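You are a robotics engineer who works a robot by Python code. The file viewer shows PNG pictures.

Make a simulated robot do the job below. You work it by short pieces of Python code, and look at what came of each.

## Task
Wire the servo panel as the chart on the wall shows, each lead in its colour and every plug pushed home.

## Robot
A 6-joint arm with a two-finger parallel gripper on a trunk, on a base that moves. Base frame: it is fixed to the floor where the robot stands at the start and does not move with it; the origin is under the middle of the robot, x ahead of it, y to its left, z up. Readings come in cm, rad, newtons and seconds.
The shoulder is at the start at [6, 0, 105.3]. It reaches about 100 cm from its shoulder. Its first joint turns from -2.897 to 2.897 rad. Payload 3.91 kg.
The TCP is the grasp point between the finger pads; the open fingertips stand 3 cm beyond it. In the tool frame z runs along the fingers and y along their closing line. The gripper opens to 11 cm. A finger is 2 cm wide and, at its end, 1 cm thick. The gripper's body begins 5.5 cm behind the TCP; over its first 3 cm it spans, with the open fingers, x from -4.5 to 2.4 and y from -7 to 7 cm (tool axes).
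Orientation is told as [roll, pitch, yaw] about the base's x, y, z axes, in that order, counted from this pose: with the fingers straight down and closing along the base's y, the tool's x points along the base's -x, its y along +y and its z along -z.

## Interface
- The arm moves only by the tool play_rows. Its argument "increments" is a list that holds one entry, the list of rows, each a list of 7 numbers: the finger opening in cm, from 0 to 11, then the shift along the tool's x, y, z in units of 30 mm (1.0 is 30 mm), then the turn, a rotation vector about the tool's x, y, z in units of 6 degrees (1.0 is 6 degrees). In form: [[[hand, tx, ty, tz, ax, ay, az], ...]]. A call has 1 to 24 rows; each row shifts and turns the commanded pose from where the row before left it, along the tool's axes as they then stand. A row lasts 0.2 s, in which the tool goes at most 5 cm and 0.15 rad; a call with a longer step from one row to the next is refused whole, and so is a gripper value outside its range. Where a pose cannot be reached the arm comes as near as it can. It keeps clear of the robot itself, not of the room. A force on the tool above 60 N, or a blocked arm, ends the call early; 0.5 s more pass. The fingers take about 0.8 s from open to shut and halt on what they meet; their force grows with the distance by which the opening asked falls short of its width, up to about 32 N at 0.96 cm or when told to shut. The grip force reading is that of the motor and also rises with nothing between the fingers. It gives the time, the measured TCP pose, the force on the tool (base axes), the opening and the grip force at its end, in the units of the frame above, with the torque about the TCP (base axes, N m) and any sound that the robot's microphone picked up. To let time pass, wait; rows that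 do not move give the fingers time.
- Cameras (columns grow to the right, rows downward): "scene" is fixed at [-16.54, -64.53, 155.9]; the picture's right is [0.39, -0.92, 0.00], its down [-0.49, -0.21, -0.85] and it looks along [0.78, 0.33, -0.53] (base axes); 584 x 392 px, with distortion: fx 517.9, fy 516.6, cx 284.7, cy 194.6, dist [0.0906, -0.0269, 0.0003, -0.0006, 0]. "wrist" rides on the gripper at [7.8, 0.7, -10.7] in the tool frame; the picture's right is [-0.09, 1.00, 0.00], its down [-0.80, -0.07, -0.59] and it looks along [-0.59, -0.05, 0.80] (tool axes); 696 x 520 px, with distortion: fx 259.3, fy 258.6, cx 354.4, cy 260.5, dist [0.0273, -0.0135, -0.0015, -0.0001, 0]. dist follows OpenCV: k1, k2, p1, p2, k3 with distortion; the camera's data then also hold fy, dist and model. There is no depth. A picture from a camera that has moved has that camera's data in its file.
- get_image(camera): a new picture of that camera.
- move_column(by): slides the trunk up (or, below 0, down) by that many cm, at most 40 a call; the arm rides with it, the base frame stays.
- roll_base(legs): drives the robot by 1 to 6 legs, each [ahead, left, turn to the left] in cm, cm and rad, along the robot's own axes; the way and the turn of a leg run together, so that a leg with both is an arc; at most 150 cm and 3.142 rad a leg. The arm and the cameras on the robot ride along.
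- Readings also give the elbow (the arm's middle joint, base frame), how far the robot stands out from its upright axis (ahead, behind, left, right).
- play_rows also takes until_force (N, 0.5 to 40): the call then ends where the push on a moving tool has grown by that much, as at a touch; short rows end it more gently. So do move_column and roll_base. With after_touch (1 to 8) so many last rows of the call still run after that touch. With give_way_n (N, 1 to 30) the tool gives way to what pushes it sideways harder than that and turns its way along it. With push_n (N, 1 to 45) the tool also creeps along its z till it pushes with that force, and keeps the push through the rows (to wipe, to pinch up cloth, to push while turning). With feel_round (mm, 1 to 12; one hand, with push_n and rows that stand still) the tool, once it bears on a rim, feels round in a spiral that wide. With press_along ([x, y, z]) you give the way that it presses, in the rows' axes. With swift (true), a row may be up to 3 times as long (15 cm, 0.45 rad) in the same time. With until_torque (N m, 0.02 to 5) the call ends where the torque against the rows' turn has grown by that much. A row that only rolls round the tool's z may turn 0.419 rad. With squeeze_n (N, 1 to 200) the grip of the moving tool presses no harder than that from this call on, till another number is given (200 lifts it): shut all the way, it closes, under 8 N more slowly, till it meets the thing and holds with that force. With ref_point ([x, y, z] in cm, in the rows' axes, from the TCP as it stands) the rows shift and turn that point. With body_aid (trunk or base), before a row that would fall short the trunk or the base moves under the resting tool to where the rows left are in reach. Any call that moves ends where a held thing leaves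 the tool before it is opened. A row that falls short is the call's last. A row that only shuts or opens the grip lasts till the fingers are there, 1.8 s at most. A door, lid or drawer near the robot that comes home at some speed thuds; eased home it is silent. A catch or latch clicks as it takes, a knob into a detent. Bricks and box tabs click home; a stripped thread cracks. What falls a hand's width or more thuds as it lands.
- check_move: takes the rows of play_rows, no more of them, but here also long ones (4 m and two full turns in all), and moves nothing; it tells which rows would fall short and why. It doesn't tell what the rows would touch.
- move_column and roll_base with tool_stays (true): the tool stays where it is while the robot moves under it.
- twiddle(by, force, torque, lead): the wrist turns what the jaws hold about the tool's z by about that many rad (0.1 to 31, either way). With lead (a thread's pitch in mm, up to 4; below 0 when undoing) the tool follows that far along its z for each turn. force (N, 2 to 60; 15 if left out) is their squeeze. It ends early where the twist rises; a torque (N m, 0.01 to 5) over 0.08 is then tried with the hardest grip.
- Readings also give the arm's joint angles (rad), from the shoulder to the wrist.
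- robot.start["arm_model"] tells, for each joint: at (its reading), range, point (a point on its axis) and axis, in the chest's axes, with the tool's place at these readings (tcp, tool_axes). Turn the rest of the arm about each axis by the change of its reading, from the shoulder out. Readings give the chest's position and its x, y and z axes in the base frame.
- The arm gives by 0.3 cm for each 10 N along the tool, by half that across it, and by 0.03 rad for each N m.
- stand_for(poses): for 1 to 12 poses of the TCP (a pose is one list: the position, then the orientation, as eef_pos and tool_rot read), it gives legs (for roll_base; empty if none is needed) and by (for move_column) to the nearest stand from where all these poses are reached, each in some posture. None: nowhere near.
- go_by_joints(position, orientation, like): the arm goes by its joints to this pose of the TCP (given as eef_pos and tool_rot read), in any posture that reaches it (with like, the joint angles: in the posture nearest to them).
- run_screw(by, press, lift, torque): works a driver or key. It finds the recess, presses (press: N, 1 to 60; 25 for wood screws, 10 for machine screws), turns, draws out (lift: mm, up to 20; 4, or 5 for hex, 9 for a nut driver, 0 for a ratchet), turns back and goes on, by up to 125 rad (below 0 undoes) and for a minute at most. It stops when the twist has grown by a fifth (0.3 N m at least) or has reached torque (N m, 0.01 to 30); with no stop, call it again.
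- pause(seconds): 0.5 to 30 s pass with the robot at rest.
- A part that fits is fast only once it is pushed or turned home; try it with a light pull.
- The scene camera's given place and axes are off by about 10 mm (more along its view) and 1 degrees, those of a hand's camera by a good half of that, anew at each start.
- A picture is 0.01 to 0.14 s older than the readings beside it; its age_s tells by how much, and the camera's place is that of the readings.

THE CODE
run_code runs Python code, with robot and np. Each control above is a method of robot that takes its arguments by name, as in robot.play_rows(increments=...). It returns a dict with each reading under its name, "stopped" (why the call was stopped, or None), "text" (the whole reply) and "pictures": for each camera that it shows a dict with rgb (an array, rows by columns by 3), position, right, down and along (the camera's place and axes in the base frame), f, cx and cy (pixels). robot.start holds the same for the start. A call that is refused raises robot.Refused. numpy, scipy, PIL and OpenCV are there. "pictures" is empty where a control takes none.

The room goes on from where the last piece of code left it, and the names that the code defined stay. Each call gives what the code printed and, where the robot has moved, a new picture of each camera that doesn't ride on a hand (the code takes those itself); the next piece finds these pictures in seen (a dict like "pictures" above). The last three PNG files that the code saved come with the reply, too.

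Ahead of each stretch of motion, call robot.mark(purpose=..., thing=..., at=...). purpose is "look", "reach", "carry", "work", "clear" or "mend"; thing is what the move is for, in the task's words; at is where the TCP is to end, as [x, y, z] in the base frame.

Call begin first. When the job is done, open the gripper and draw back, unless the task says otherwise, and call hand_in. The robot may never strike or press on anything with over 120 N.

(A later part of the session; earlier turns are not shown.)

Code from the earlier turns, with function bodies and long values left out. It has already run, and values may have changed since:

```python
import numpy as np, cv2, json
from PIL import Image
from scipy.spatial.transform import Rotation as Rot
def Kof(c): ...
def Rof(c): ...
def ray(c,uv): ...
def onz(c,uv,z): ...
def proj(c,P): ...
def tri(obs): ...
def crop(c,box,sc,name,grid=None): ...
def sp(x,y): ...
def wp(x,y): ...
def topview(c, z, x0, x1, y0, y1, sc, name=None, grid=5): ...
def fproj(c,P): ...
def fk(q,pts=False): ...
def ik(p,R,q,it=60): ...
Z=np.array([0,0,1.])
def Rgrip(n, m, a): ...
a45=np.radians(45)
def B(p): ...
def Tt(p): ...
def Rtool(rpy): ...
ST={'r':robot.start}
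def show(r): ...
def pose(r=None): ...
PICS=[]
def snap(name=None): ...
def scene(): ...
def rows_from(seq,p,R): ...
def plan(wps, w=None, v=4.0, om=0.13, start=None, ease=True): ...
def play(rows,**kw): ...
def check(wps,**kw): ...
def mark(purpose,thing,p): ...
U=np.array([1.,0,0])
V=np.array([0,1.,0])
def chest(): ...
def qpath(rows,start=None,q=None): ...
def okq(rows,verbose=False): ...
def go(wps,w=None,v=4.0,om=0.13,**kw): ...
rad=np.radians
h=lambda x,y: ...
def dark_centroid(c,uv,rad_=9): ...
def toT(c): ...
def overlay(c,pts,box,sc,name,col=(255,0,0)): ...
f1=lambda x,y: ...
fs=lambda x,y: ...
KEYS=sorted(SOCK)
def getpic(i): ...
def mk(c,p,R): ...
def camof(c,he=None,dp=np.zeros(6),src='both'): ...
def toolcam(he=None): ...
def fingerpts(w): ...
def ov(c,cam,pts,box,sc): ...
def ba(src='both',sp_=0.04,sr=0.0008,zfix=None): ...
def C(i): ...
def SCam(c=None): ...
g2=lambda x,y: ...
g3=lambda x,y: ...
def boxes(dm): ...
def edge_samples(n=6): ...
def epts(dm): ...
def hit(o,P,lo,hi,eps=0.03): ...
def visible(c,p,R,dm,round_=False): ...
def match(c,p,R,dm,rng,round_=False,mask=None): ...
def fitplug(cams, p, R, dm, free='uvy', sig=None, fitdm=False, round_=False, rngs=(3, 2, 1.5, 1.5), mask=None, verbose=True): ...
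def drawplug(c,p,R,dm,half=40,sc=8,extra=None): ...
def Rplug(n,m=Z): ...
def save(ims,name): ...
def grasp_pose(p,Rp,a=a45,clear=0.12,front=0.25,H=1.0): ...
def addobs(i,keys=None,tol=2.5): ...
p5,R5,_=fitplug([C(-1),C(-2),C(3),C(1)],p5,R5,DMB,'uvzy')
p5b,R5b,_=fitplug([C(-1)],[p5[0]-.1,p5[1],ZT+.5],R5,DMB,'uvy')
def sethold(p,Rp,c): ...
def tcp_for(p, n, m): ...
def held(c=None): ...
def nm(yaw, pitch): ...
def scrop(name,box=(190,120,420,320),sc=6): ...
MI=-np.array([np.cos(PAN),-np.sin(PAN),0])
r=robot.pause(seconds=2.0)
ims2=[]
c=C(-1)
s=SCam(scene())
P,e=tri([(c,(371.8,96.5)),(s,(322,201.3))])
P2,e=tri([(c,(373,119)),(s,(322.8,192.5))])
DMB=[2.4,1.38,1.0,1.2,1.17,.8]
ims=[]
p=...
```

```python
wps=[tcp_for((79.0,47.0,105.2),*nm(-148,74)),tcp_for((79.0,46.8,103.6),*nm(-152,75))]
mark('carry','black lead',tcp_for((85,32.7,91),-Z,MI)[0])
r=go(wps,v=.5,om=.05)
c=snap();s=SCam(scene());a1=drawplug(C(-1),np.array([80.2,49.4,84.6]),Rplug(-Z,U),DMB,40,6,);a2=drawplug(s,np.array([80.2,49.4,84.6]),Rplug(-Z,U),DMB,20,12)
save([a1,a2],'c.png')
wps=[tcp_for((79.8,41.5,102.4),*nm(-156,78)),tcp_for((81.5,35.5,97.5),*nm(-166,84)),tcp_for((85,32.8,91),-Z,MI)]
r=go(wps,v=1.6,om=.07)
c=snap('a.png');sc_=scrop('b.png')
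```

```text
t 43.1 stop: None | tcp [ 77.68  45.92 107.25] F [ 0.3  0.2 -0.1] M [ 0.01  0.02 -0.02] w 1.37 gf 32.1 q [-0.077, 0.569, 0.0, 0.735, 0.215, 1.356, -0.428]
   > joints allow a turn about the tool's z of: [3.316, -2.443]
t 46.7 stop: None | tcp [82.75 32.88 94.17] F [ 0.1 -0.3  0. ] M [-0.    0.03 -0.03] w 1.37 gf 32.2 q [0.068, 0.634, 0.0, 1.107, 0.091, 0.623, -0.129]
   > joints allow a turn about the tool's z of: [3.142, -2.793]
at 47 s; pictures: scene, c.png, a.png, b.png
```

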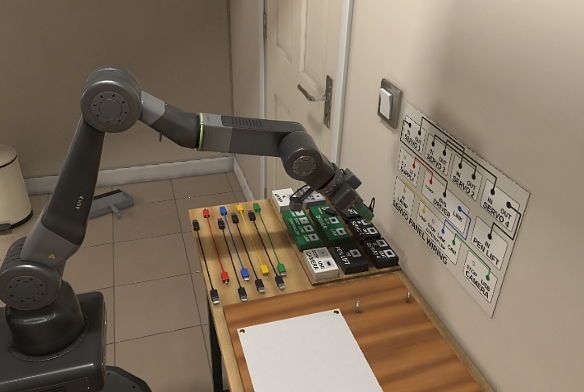

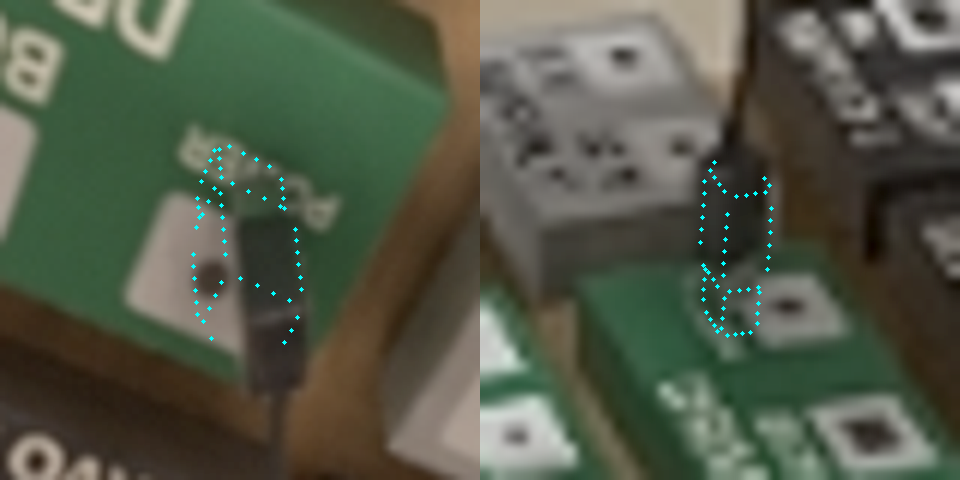

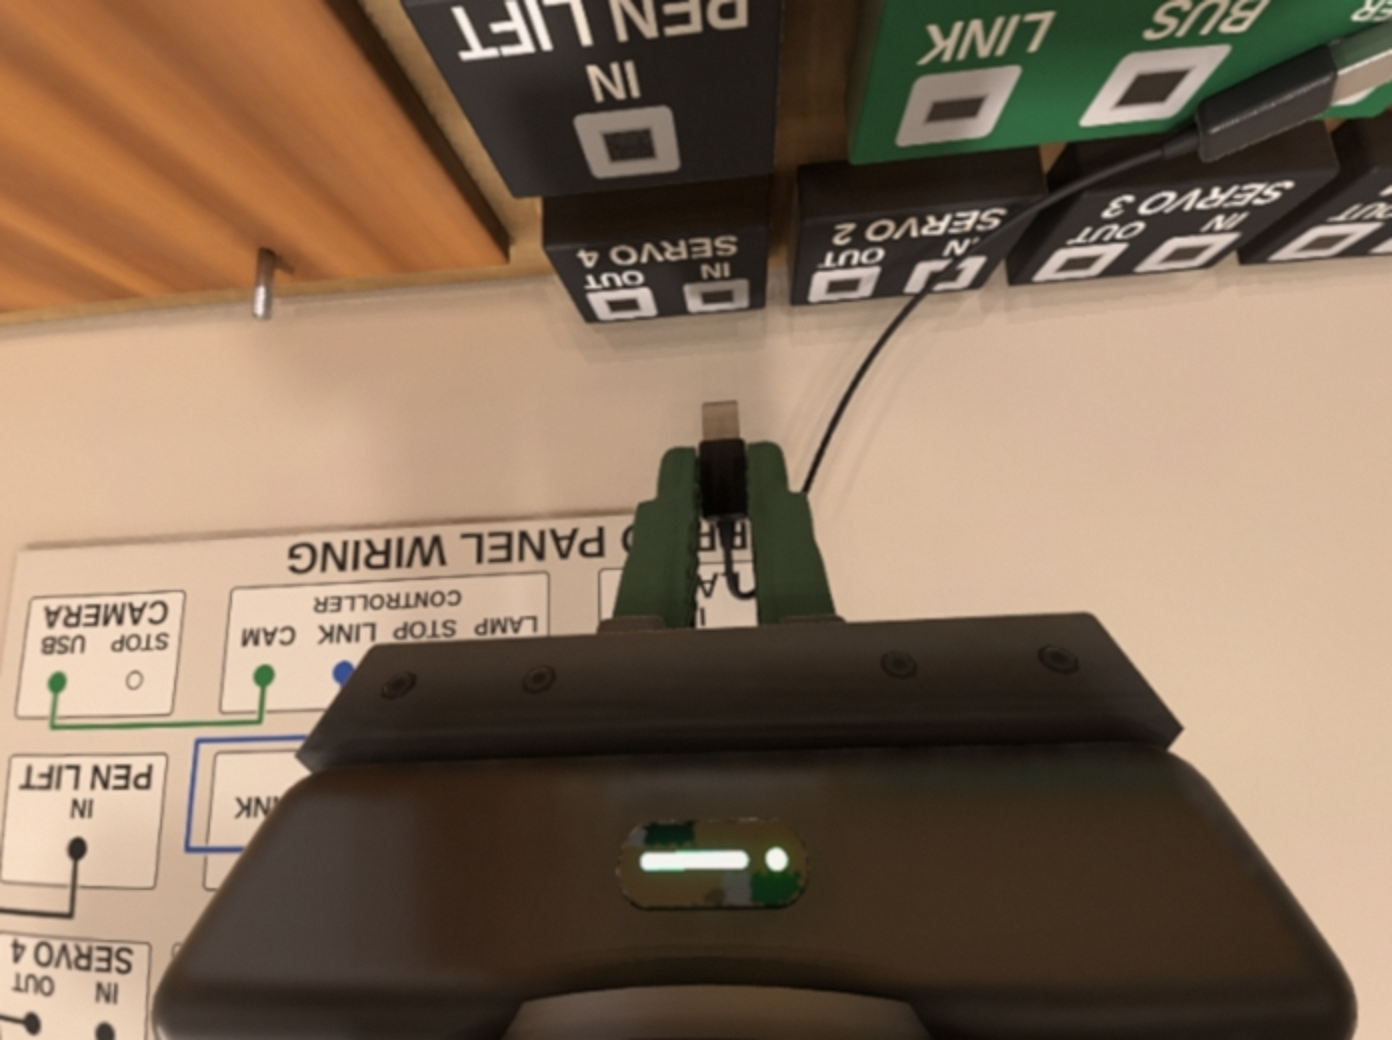

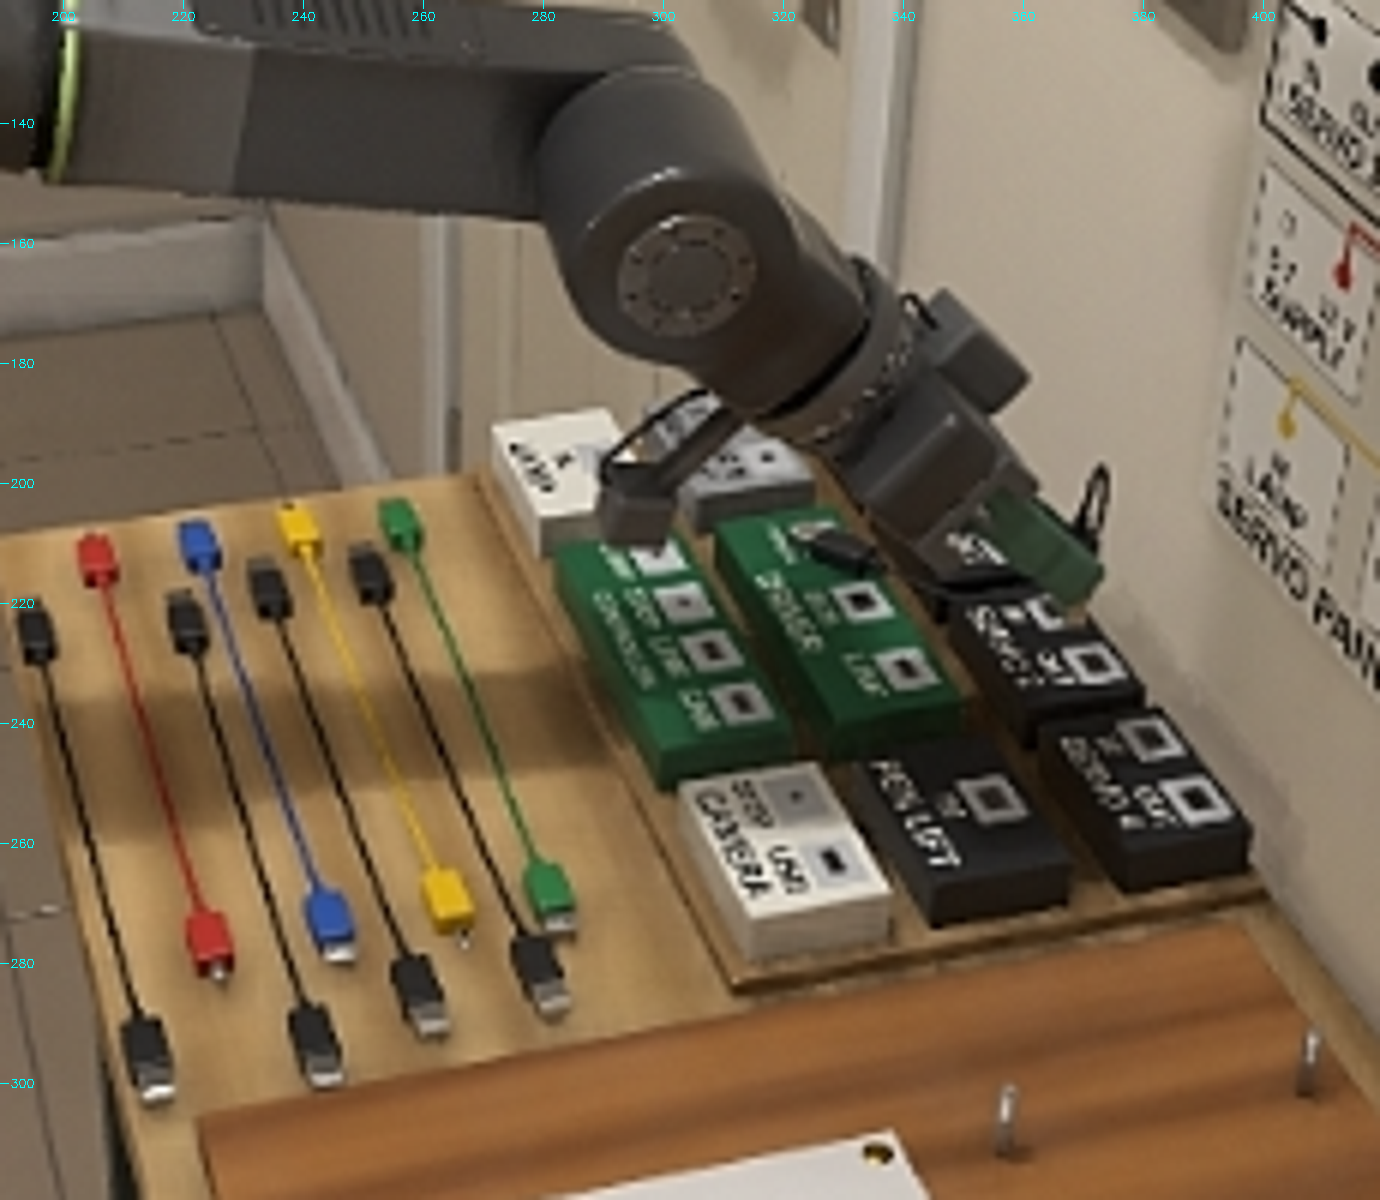

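```python
def dark_centroid(c,uv,rad_=9):
    g=c['rgb'].astype(float).mean(2);x,y=uv
    for _ in range(3):
        x0,y0=int(round(x)),int(round(y));R_=rad_+8
        xs=slice(max(0,x0-R_),x0+R_+1);ys=slice(max(0,y0-R_),y0+R_+1)
        p=g[ys,xs];lo=g[y0-1:y0+2,x0-1:x0+2].min();hi=np.percentile(p,88)
        m=(p<(lo+hi)/2).astype(np.uint8);n,lab=cv2.connectedComponents(m,connectivity=4)
        l=lab[y0-ys.start,x0-xs.start]
        if l==0: return None
        b=lab==l
        if b[0].any() or b[-1].any() or b[:,0].any() or b[:,-1].any(): return None
        mm=cv2.dilate(b.astype(np.uint8),np.ones((3,3),np.uint8))
        wt=np.clip(((hi-p)/(hi-lo)-.25)/.5,0,1)*mm
        Y,X=np.mgrid[0:p.shape[0],0:p.shape[1]]
        x=(wt*X).sum()/wt.sum()+xs.start;y=(wt*Y).sum()/wt.sum()+ys.start
    return np.array([x,y])
print(len(PICS))
for i,c in enumerate(PICS): print(i,c['tp'].round(1))
addobs(7,['USB','KSTOP','PEN','S4O','S4I'])
addobs(8,['PEN','S4O','S4I','S2I','S3O','S3I','S1O','S1I'])
addobs(9,['DLINK','BUS','PWR','CSTOP','CLAMP','S2O','S2I','S3O','S3I','12V','5V'])
addobs(-1,['PEN','DLINK','BUS','S4O','S4I','S2O','S3O','S3I','S1O'])
HE,SC,SOCK,DD=ba();ZM=SOCK['BUS'][2]
for k in KEYS: print(k,SOCK[k].round(2),end='; ')
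print();print({k:v[:3].round(2) for k,v in DD.items()})
c=C(-1);s=SCam(scene())
P=onz(c,h(1335,70),ZM+.6);print(P)
p,R,_=fitplug([c,s],P,Rplug((-.5,.87,0)),DMB,'uvzypr')
hp,hR=held(c)
save([drawplug(c,p,R,DMB,60,4),drawplug(s,p,R,DMB,20,12),drawplug(c,hp,hR,DMB,40,6)],'a.png')
```

```text
16
0 [ 35.3  83.2 107.6]
1 [ 43.1  77.5 103.9]
2 [74.9 59.2 88.5]
3 [72.1 45.8 88.6]
4 [67.6 31.9 86.6]
5 [67.5 31.2 82.8]
6 [67.5 31.2 82.8]
7 [72.4 34.6 94.9]
8 [ 80.6  32.9 100.1]
9 [ 79.9  45.8 104.6]
10 [ 79.9  45.8 104.6]
11 [ 79.9  45.8 109.1]
12 [ 79.9  45.8 109.1]
13 [ 79.9  45.8 109.1]
14 [ 77.7  45.9 107.2]
15 [82.8 32.9 94.2]
USB [0.51 2.44]; KSTOP [0.02 1.23]; PEN [0.34 1.57]; S4O [-0.13  0.96]; S4I [-0.19  0.85]; 
S4O [0.41 1.62]; S4I [0.53 1.24]; S2I [-0.15  1.58]; S3O [-0.17  1.47]; S3I [-0.36  1.52]; S1O [-0.56  1.4 ]; S1I [-0.62  1.35]; 
DLINK [-0.51  0.67]; BUS [-0.26  0.87]; PWR [-0.16  0.95]; CSTOP [-0.1   1.36]; CLAMP [-0.24  1.09]; S2O [-0.37  0.94]; S2I [-0.45  0.76]; S3O [-0.3   0.68]; S3I [-0.33  0.62]; 12V [-0.31  0.59]; 5V [-0.21  0.62]; 
S4O [0.86 2.03]; S4I [0.82 1.62]; S2O [0.37 2.13]; S3O [-0.2   2.07]; S3I [-0.61  2.11]; S1O [-0.98  2.06]; 
both cost 31.2 n 286 he [ 0.5313 -0.1221 -0.4107  0.0172  0.0063 -0.0032] sd [0.0267 0.018  0.0306 0.0007 0.001  0.0008] z 83.468 0.043 fe [0.102 0.027]
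12V [81.65 56.44 83.47]; 5V [81.67 60.44 83.47]; BUS [81.6  44.65 83.47]; CCAM [74.39 39.18 83.47]; CLAMP [74.43 50.17 83.47]; CLINK [74.4  43.01 83.47]; CSTOP [74.41 46.47 83.47]; DLINK [81.59 39.65 83.47]; KSTOP [74.38 32.89 83.47]; LAMPIN [74.45 58.47 83.47]; PEN [81.55 30.87 83.47]; PWR [81.62 49.65 83.47]; S1I [89.17 60.42 83.47]; S1O [89.16 56.42 83.47]; S2I [89.1  42.03 83.47]; S2O [89.08 38.04 83.47]; S3I [89.13 51.21 83.47]; S3O [89.12 47.22 83.47]; S4I [89.05 32.85 83.47]; S4O [89.04 28.84 83.47]; USB [74.35 28.91 83.47]; 
{-1: array([-0.,  0., -0.]), 1: array([ 0.02,  0.01, -0.  ]), 2: array([0.  , 0.02, 0.01]), 3: array([ 0.01, -0.01, -0.03]), 4: array([0.  , 0.04, 0.02]), 5: array([ 0.03, -0.02,  0.03]), 7: array([-0.04, -0.03, -0.01]), 8: array([ 0.  , -0.01,  0.01]), 9: array([-0.01,  0.05, -0.02]), 15: array([-0.03, -0.03, -0.01])}
[80.93022215 48.50336348 84.06781726]
plug [81.09 48.43 84.1 ] nose [-0.588  0.808 -0.023] wide [-0.805 -0.588 -0.072] n 98 mad 0.24 sd [0.08  0.099 0.077 0.025 0.017 0.012]
at 47 s; pictures: a.png
```

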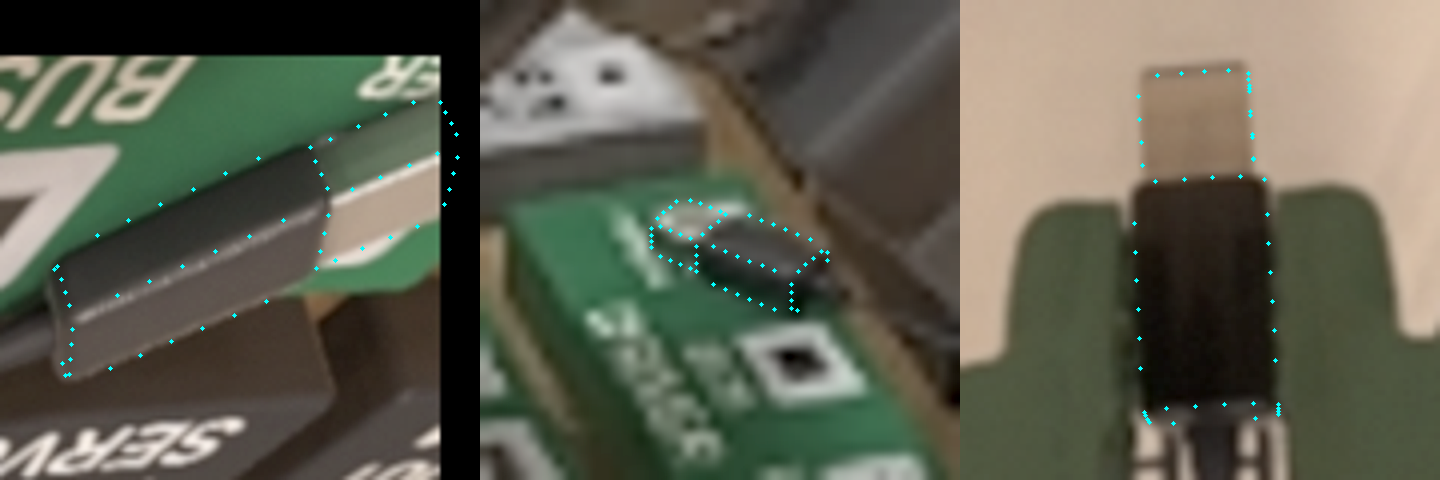

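```python
DMB=[2.4,1.38,1.0,1.25,1.15,.8]
p5,R5,d=fitplug([C(5),C(4),C(3),C(1)],p5,R5,DMB,'uvzy',fitdm=True)
for (u_,v_) in ((63.1,27.7),(58.7,28.1)):
    fitplug([C(5),C(4),C(3),C(1),C(7)][:4],[u_,v_,80.52],Rplug(-V),DMB,'uvzy',fitdm=True)
ZT=80.03
p5b,R5b,_=fitplug([C(6)],[p5b[0],p5b[1],ZT+.5],R5b,DMB,'uvy')
sethold(p5b,R5b,C(6))
tgt=SOCK['S4I']
wp_=tcp_for(tgt+[0,0,1.25+.45],-Z,MI)
mark('carry','black lead',wp_[0])
r=go([tcp_for(tgt+[-1,0,4.2],-Z,MI),wp_],v=1.5)
c=snap('a.png');c=C(-1);s=scrop('b.png',(300,190,420,300),10)
hp,hR=held(c);print(hp.round(2),hR.round(3))
def sockpts(k,a=.62,b=.42): return [SOCK[k]+[x*b,y*a,0] for x in(-1,1) for y in (-1,1)]+[SOCK[k]]
save([drawplug(c,hp,hR,DMB,50,8,sockpts('S4I')+sockpts('S4O')),drawplug(s,hp,hR,DMB,20,20,sockpts('S4I'))],'c.png')
```

```text
plug [67.63 28.08 80.61] nose [ 0.014 -1.     0.   ] wide [1.    0.014 0.   ] n 198 mad 0.24 sd [0.006 0.016 0.027 0.005 0.018 0.015 0.056 0.029 0.016 0.086] dims [2.39 1.3  0.85 1.17 1.07 0.6 ]
plug [63.11 28.09 80.65] nose [ 0.001 -1.     0.   ] wide [1.    0.001 0.   ] n 172 mad 0.22 sd [0.007 0.016 0.027 0.005 0.022 0.012 0.055 0.042 0.016 0.074] dims [2.29 1.32 0.74 1.25 1.1  0.13]
plug [58.65 28.12 80.25] nose [ 0.017 -1.     0.   ] wide [1.    0.017 0.   ] n 213 mad 0.22 sd [0.009 0.012 0.02  0.005 0.015 0.013 0.032 0.019 0.013 0.034] dims [2.42 1.31 1.61 1.16 1.12 1.31]
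plug [67.47 28.12 80.53] nose [ 0.058 -0.998  0.   ] wide [0.998 0.058 0.   ] n 29 mad 0.24 sd [0.012 0.013 0.011] 
hold [0.56 0.05 3.79] 44.8
t 48.3 stop: None | tcp [86.78 32.83 88.07] F [-0.1  0.7 -0.1] M [-0.01 -0.02  0.02] w 1.37 gf 31.7 q [0.063, 0.775, 0.0, 1.042, 0.096, 0.546, -0.134]
   > joints allow a turn about the tool's z of: [3.142, -2.793]
[89.07 32.85 85.  ] [[-0.003 -0.006 -1.   ]
 [-0.001 -1.     0.006]
 [-1.     0.001  0.003]]
at 49 s; pictures: scene, a.png, b.png, c.png
```

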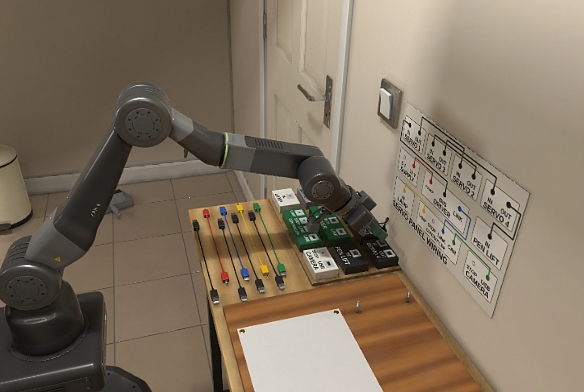

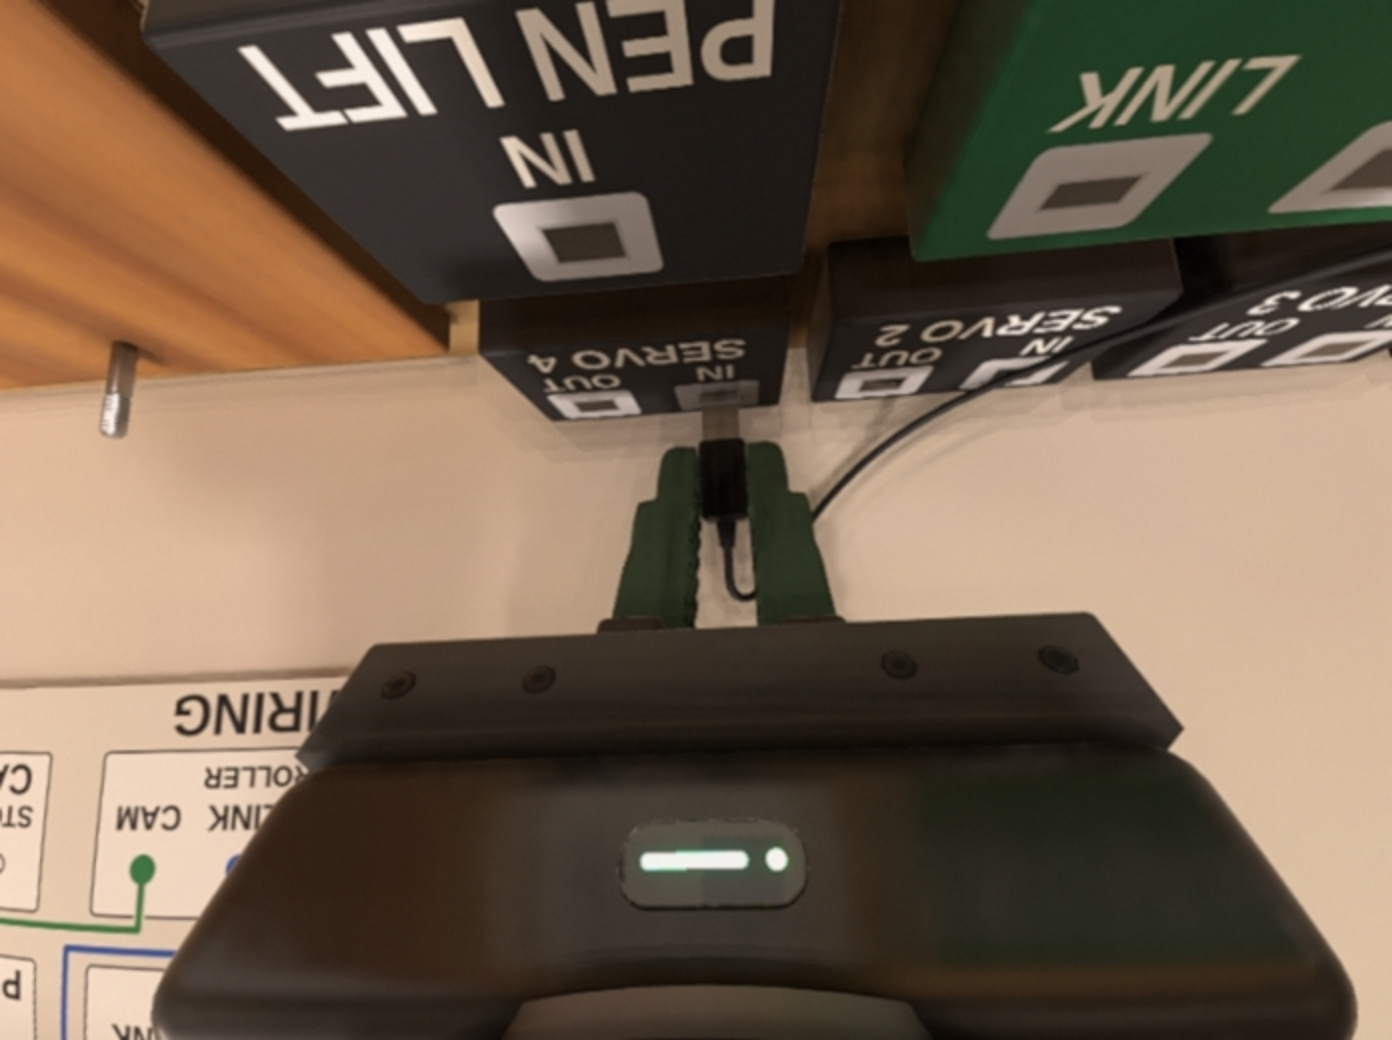

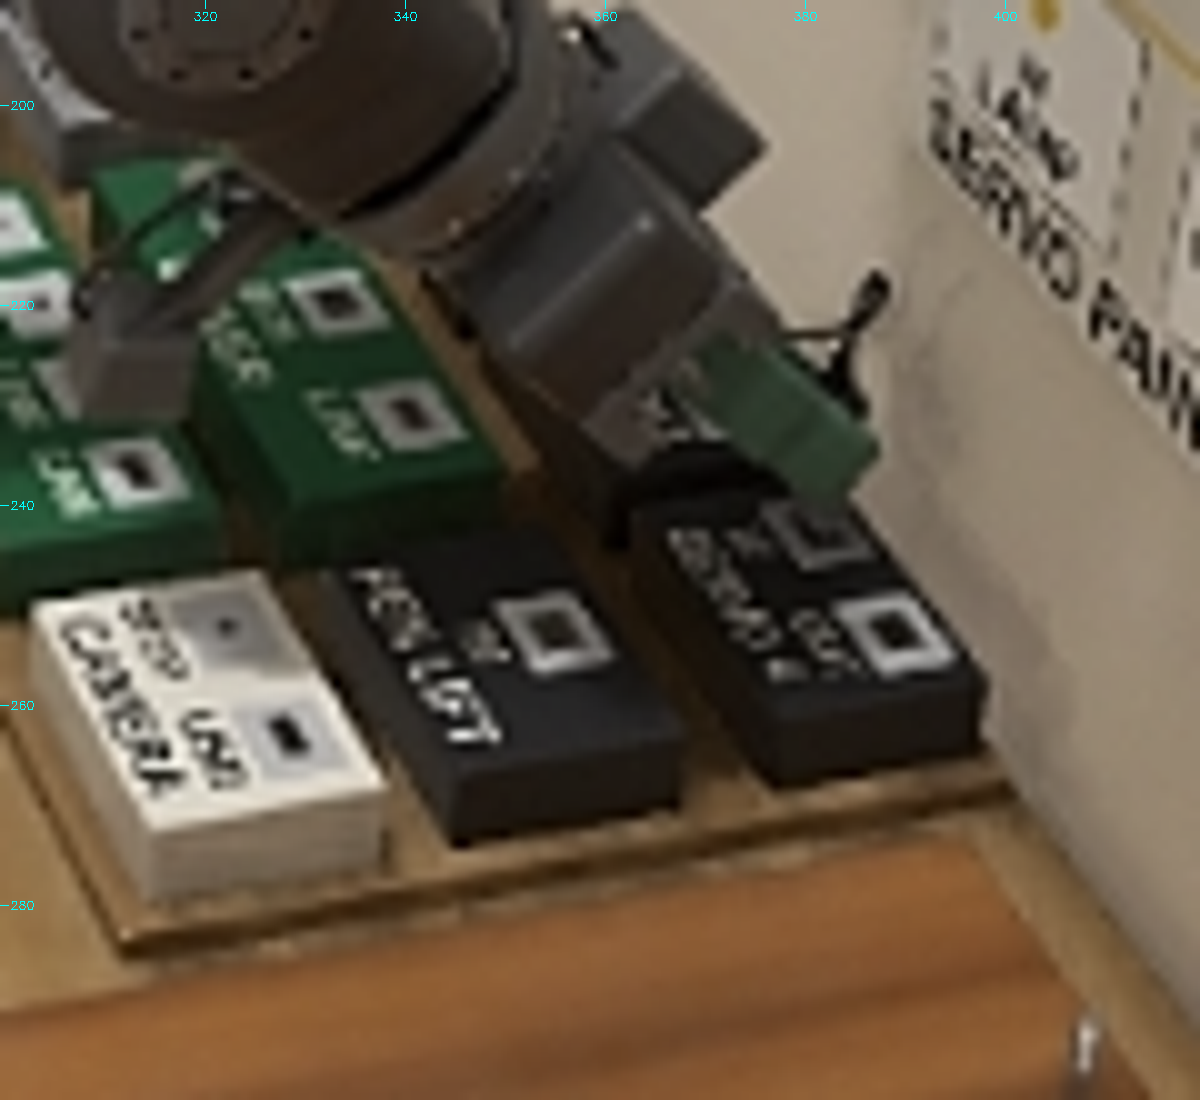

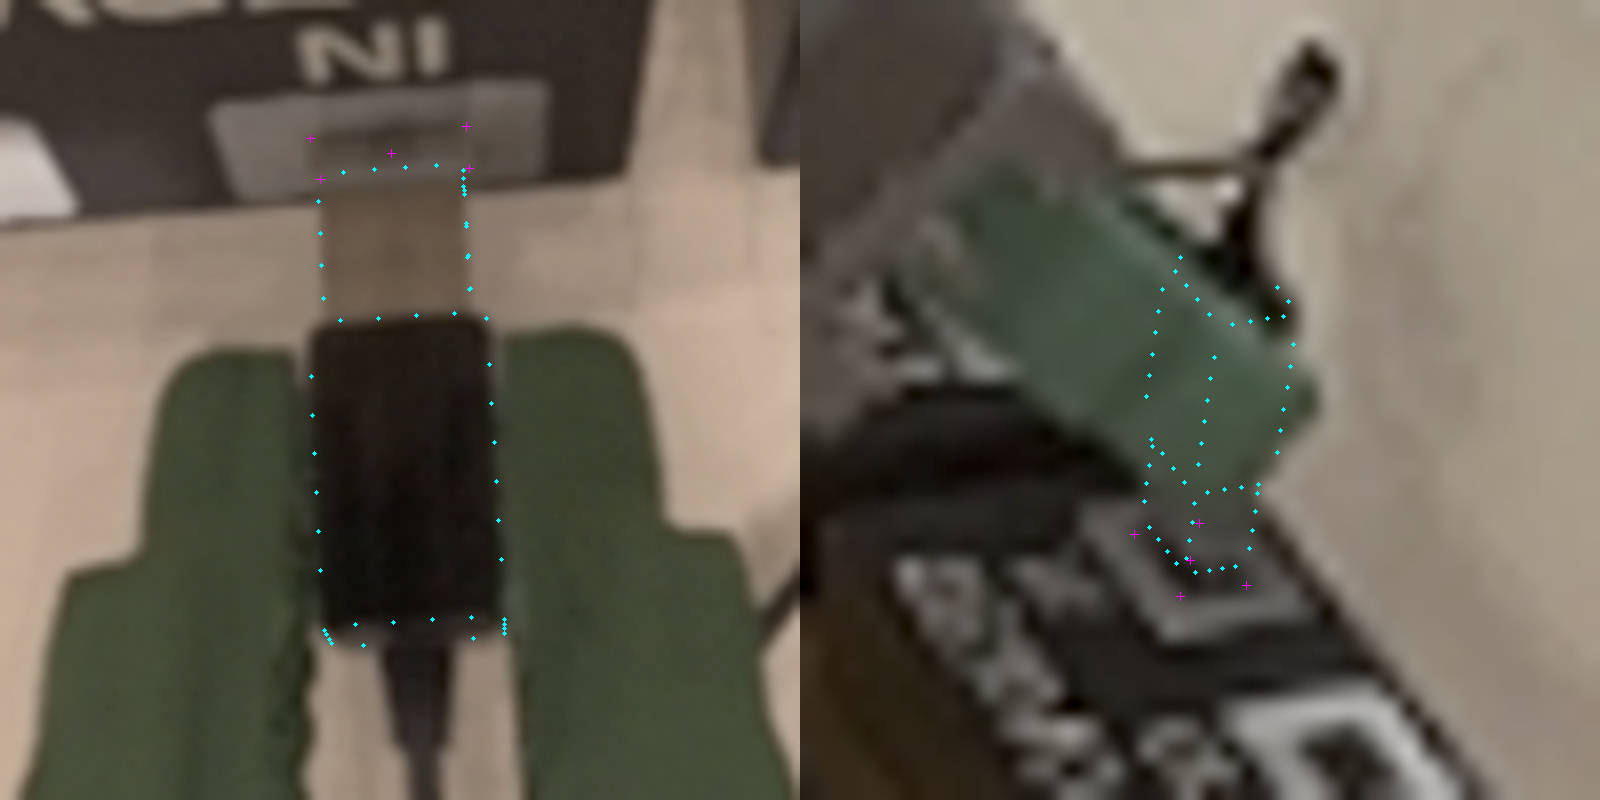

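```python
def rep():
    hp,hR=held();print('   plug face',hp.round(2),'above socket',round(hp[2]-ZM,2),'nose',hR[:,0].round(3))
def down(d,f,v=.2,dxy=(0,0),**kw):
    p,R=pose();t=p+np.array([dxy[0],dxy[1],-d])
    N=max(1,int(np.ceil(abs(d)/v)))
    rows=rows_from([(p+(t-p)*(i+1)/N,R,ST['w']) for i in range(N)],p,R)
    r=play(rows,until_force=f,**kw);rep();return r
mark('work','black plug into SERVO 4 IN',tcp_for(tgt,-Z,MI)[0])
r=down(1.7,8,v=.15)
c=snap();c=C(-1);hp,hR=held(c);s=SCam(scene())
save([drawplug(c,hp,hR,DMB,50,8,sockpts('S4I')),drawplug(s,hp,hR,DMB,20,20,sockpts('S4I'))],'c.png')
```

```text
t 51.6 stop: stopped in row 12: the force on the tool changed by as much as was asked; the commanded pose now lies on the row's line, as far along as the tool got | tcp [86.75 32.82 86.9 ] F [-0.3 -0.5  0.6] M [ 0.03 -0.04  0.02] w 1.37 gf 32.0 q [0.063, 0.784, 0.0, 1.065, 0.105, 0.504, -0.143]
   > joints allow a turn about the tool's z of: [3.142, -2.793]
   > stopped in row 12: the force on the tool changed by as much as was asked; the commanded pose now lies on the row's line, as far along as the tool got
   plug face [89.04 32.79 83.84] above socket 0.37 nose [ 0.01  -0.001 -1.   ]
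at 52 s; pictures: scene, c.png
```

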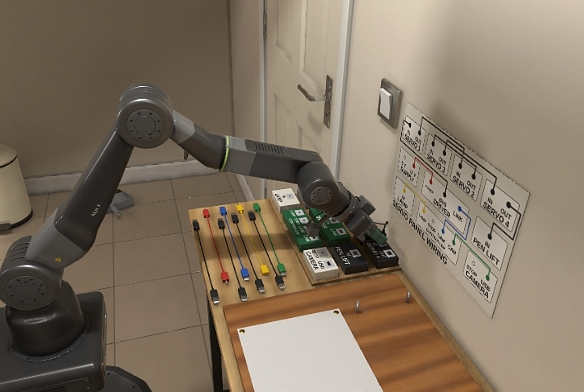

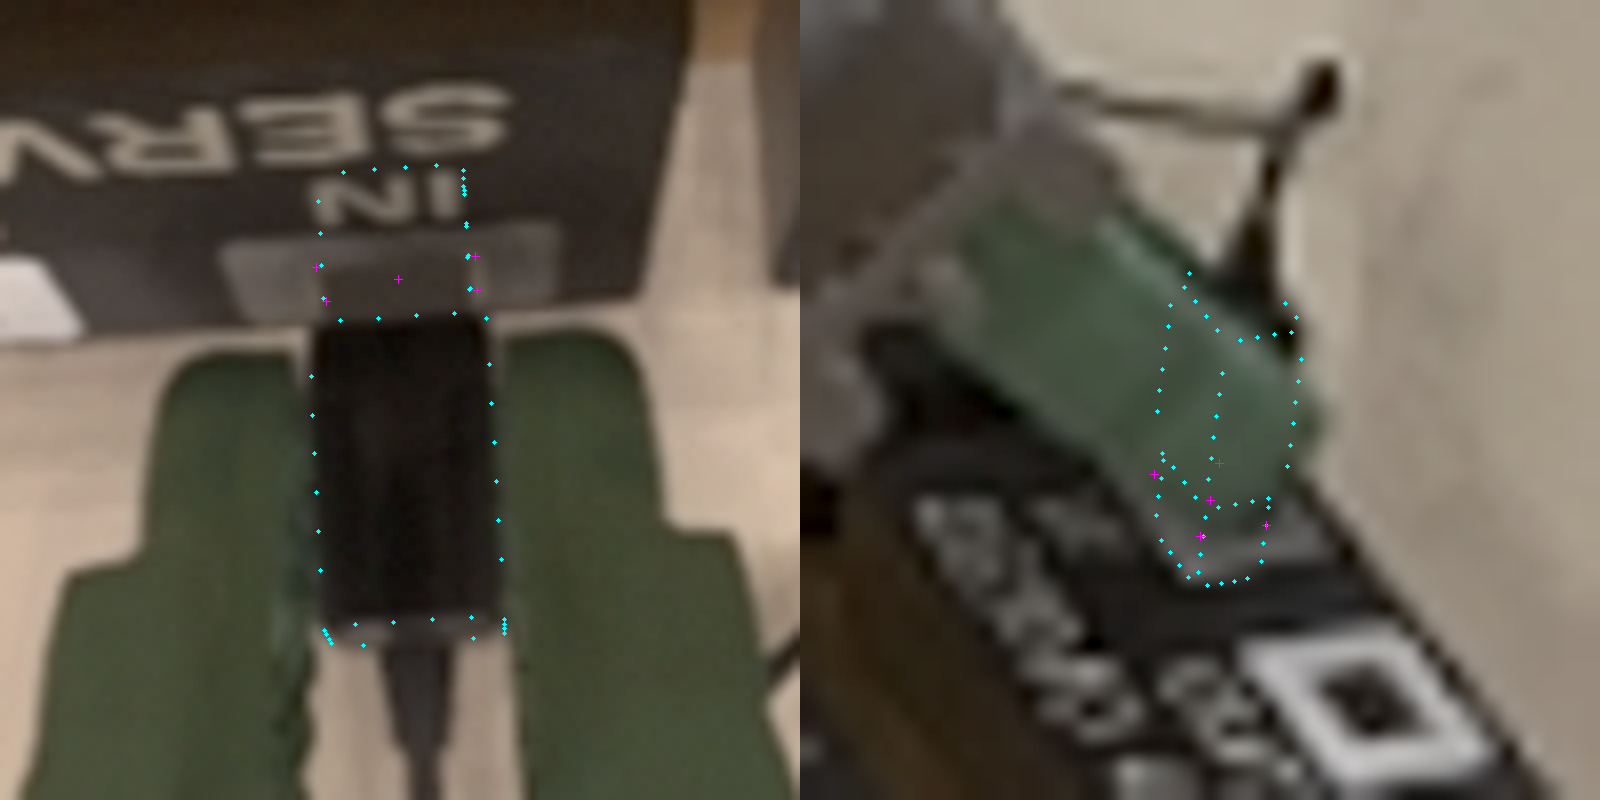

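```python
r=down(1.1,22,v=.15)
c=snap();c=C(-1);hp,hR=held(c);s=SCam(scene())
save([drawplug(c,hp,hR,DMB,50,8,sockpts('S4I')),drawplug(s,hp,hR,DMB,20,20,sockpts('S4I'))],'c.png')
```

```text
t 53.4 stop: None | tcp [86.79 32.93 86.51] F [-1.3  0.7  9.8] M [ 0.04 -0.2  -0.05] w 1.37 gf 32.0 q [0.063, 0.791, 0.0, 1.07, 0.112, 0.49, -0.148]
   > joints allow a turn about the tool's z of: [3.142, -2.793]
   > heard: snap
   plug face [89.1  32.91 83.46] above socket -0.01 nose [ 0.015  0.001 -1.   ]
at 53 s; pictures: scene, c.png
```

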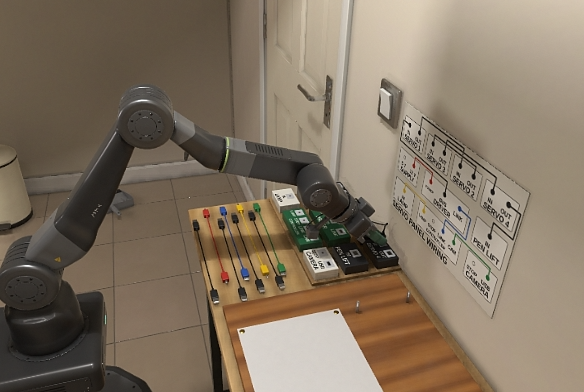

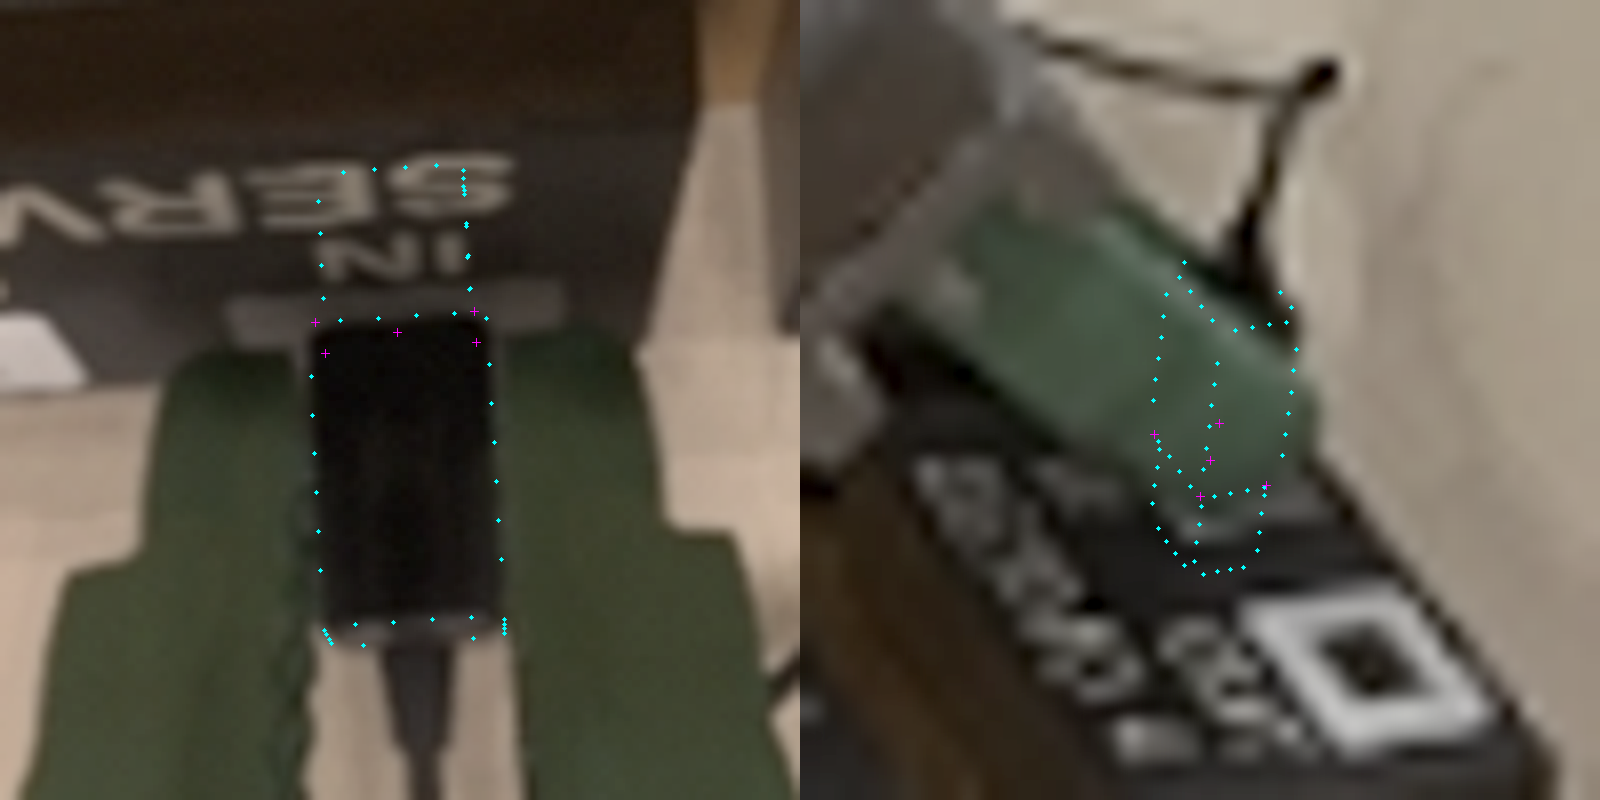

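```python
p,R=pose()
r=play(rows_from([(p+Z*d,R,0) for d in (.3,.6,.85,.85,.85)],p,R));rep()
```

```text
t 54.5 stop: None | tcp [86.81 32.86 86.49] F [ 0.5  1.9 -4. ] M [0.03 0.02 0.04] w 1.37 gf 31.7 q [0.065, 0.789, 0.0, 1.058, 0.113, 0.517, -0.15]
   > mean force: [1.67, 0.06, -3.06]
   > joints allow a turn about the tool's z of: [3.142, -2.793]
   plug face [89.08 32.85 83.41] above socket -0.06 nose [ 0.001  0.003 -1.   ]
at 55 s; pictures: scene
```

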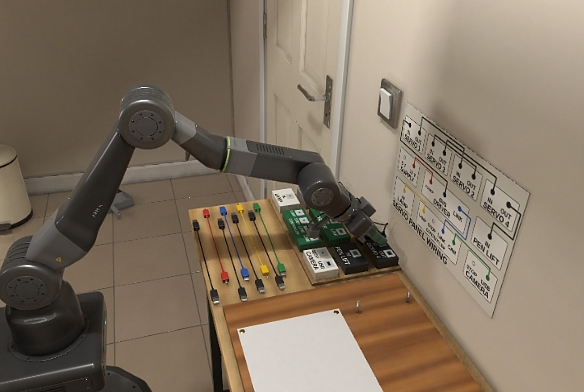

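```python
def boxpts(lo,hi,st=1.0):
    g=[np.linspace(lo[i],hi[i],max(2,int(np.ceil((hi[i]-lo[i])/st))+1)) for i in range(3)]
    G=np.array(np.meshgrid(*g)).reshape(3,-1).T
    return G[(np.isclose(G,lo)|np.isclose(G,hi)).any(1)]
def handpts(w):
    d={}
    f=[]
    for s in (-1,1):
        for z0,z1,th in ((.5,3,1.05),(-5.5,.5,1.55)):
            ys=sorted([s*w/2,s*(w/2+th)]);f.append(boxpts([-1,ys[0],z0],[1,ys[1],z1],.5))
    d['finger']=np.vstack(f)
    d['body']=np.vstack([boxpts([-2.5,-5.7,-11],[2.5,5.7,-5.5]),boxpts([-5,-2.2,-12],[-2.5,2.2,-8.0])])
    tc=toolcam();d['camera']=boxpts([-1.5,-1.5,-2.6],[1.5,1.5,.3],.75)@Rof(tc).T+tc['position']
    a=np.linspace(0,2*np.pi,20,endpoint=False)
    cyl=np.vstack([np.c_[r_*np.cos(a),r_*np.sin(a),np.full(20,z)] for z,r_ in((-12,3.6),(-14,3.8),(-16,4.3),(-18,4.8))])
    sp_=np.random.RandomState(0).randn(200,3);sp_=sp_/np.linalg.norm(sp_,axis=1)[:,None]*5.3+[0,0,-20.5]
    d['wrist']=np.vstack([cyl,sp_]);return d
MODS={'cam':(70.4,75.9,26.9,34.9),'ctl':(70.4,75.9,37.25,52.1),'lamp':(70.45,75.95,54.45,62.45),'pen':(77.55,83.05,26.9,34.9),'drv':(77.55,83.05,37.25,52.1),'sup':(77.6,83.1,54.45,62.45),'s4':(85.25,90.25,26.85,34.85),'s2':(85.25,90.25,36.05,44.05),'s3':(85.3,90.3,45.2,53.2),'s1':(85.3,90.3,54.4,62.4)}
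FILLED=['S4I']
def obstacles(skip=()):
    o={k:(np.array([m[0],m[2],80]),np.array([m[1],m[3],ZM])) for k,m in MODS.items()}
    o['wall']=(np.array([91.3,-100,0]),np.array([120,200,250.]));o['table']=(np.array([46.5,-100,76]),np.array([92,63.7,ZT]))
    o['plate']=(np.array([69.6,26.1,79]),np.array([91,63.2,ZT+.4]))
    o['board']=(np.array([49,-40,79]),np.array([90,24.3,81.6]));o['switch']=(np.array([89.5,40,103]),np.array([92,60,119]))
    o['pin1']=(np.array([75,14.8,80]),np.array([76,15.8,85.5]));o['pin2']=(np.array([86.2,14.7,80]),np.array([87.2,15.7,85.5]))
    for k in FILLED:
        if k not in skip: o['plug '+k]=(SOCK[k]+[-.6,-.8,0],SOCK[k]+[.6,.8,3.4])
    return o
def clearance(poses,w,skip=()):
    H=handpts(w);O=obstacles(skip);best={}
    for i,(p,R) in enumerate(poses):
        for part,P in H.items():
            Q=P@R.T+p
            for k,(lo,hi) in O.items():
                e=np.maximum(lo-Q,Q-hi);d=np.where((e>0).any(1),np.linalg.norm(np.maximum(e,0),axis=1),e.max(1)).min()
                if d<best.get((part,k),(9e9,))[0]: best[(part,k)]=(d,i)
    return sorted([(round(float(d),2),i,k) for k,(d,i) in best.items()])
def poses_of(rows,start=None):
    p,R=start or pose();out=[]
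    for a in rows:
        p=p+R@np.array(a[1:4])*3;R=R@Rot.from_rotvec(np.radians(np.array(a[4:])*6)).as_matrix();out.append((p,R))
    return out
def go(wps,w=None,v=4.0,om=0.13,skip=(),minc=0.0,dry=False,**kw):
    rows=plan(wps,w,v,om)
    if not okq(rows): raise RuntimeError('path out of range')
    cl=clearance(poses_of(rows),rows[-1][0] if rows[-1][0]>0 else ST['r']['gripper_width'],skip)
    print('rows',len(rows),'clear',[c for c in cl if c[0]<1.5][:6])
    if dry: return rows
    if cl[0][0]<minc: raise RuntimeError('too close')
    return play(rows,**kw)
def openg(w):
    return play([[w,0,0,0,0,0,0]])
p,R=pose()
pf=np.array([81.1,48.4,ZM+.5]);Rf=Rplug(nm(102,0)[0])
g,Rg=grasp_pose(pf,Rf,clear=.05)
print(clearance([(g,Rg)],3.8)[:6])
mark('clear','black plug in SERVO 4 IN',p-4*R[:,2])
openg(2.3)
p,R=pose()
go([(p-3.5*R[:,2],R)],v=2,skip=['S4I'])
mark('reach','free plug of the black lead',g)
Rm=Rgrip(*nm(140,55),a45)
go([((80.5,39,93),Rm),(g+[0,-.5,4.5],Rg)],w=3.6,minc=.8)
c=snap('a.png');s=scrop('b.png')
```

```text
[(0.05, 0, ('finger', 'drv')), (0.97, 0, ('finger', 's3')), (1.29, 0, ('wrist', 'wall')), (2.0, 0, ('body', 'wall')), (2.48, 0, ('finger', 's2')), (2.62, 0, ('finger', 'ctl'))]
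t 56.1 stop: None | tcp [86.81 32.85 86.52] F [-0.1 -0.2  0.2] M [-0.01  0.01  0.01] w 2.26 gf 0.1 q [0.065, 0.791, 0.0, 1.054, 0.115, 0.522, -0.15]
   > mean force: [0.22, -0.07, -0.53]
   > joints allow a turn about the tool's z of: [3.142, -2.793]
rows 3 clear [(0.82, 0, ('finger', 's4')), (1.3, 0, ('finger', 's2'))]
t 57.2 stop: None | tcp [84.13 32.91 89.13] F [0. 0. 0.] M [ 0.01  0.   -0.01] w 2.26 gf 0.0 q [0.068, 0.707, 0.0, 1.131, 0.117, 0.522, -0.155]
   > joints allow a turn about the tool's z of: [3.142, -2.793]
rows 17 clear [(1.29, 16, ('wrist', 'wall'))]
t 61.0 stop: None | tcp [81.99 44.84 91.05] F [ 0.7 -0.3  0.5] M [0.01 0.02 0.01] w 3.58 gf 0.0 q [0.108, 1.091, 0.0, 0.26, 0.806, 1.963, 1.496]
   > joints allow a turn about the tool's z of: [1.396, -4.363]
at 61 s; pictures: scene, a.png, b.png
```

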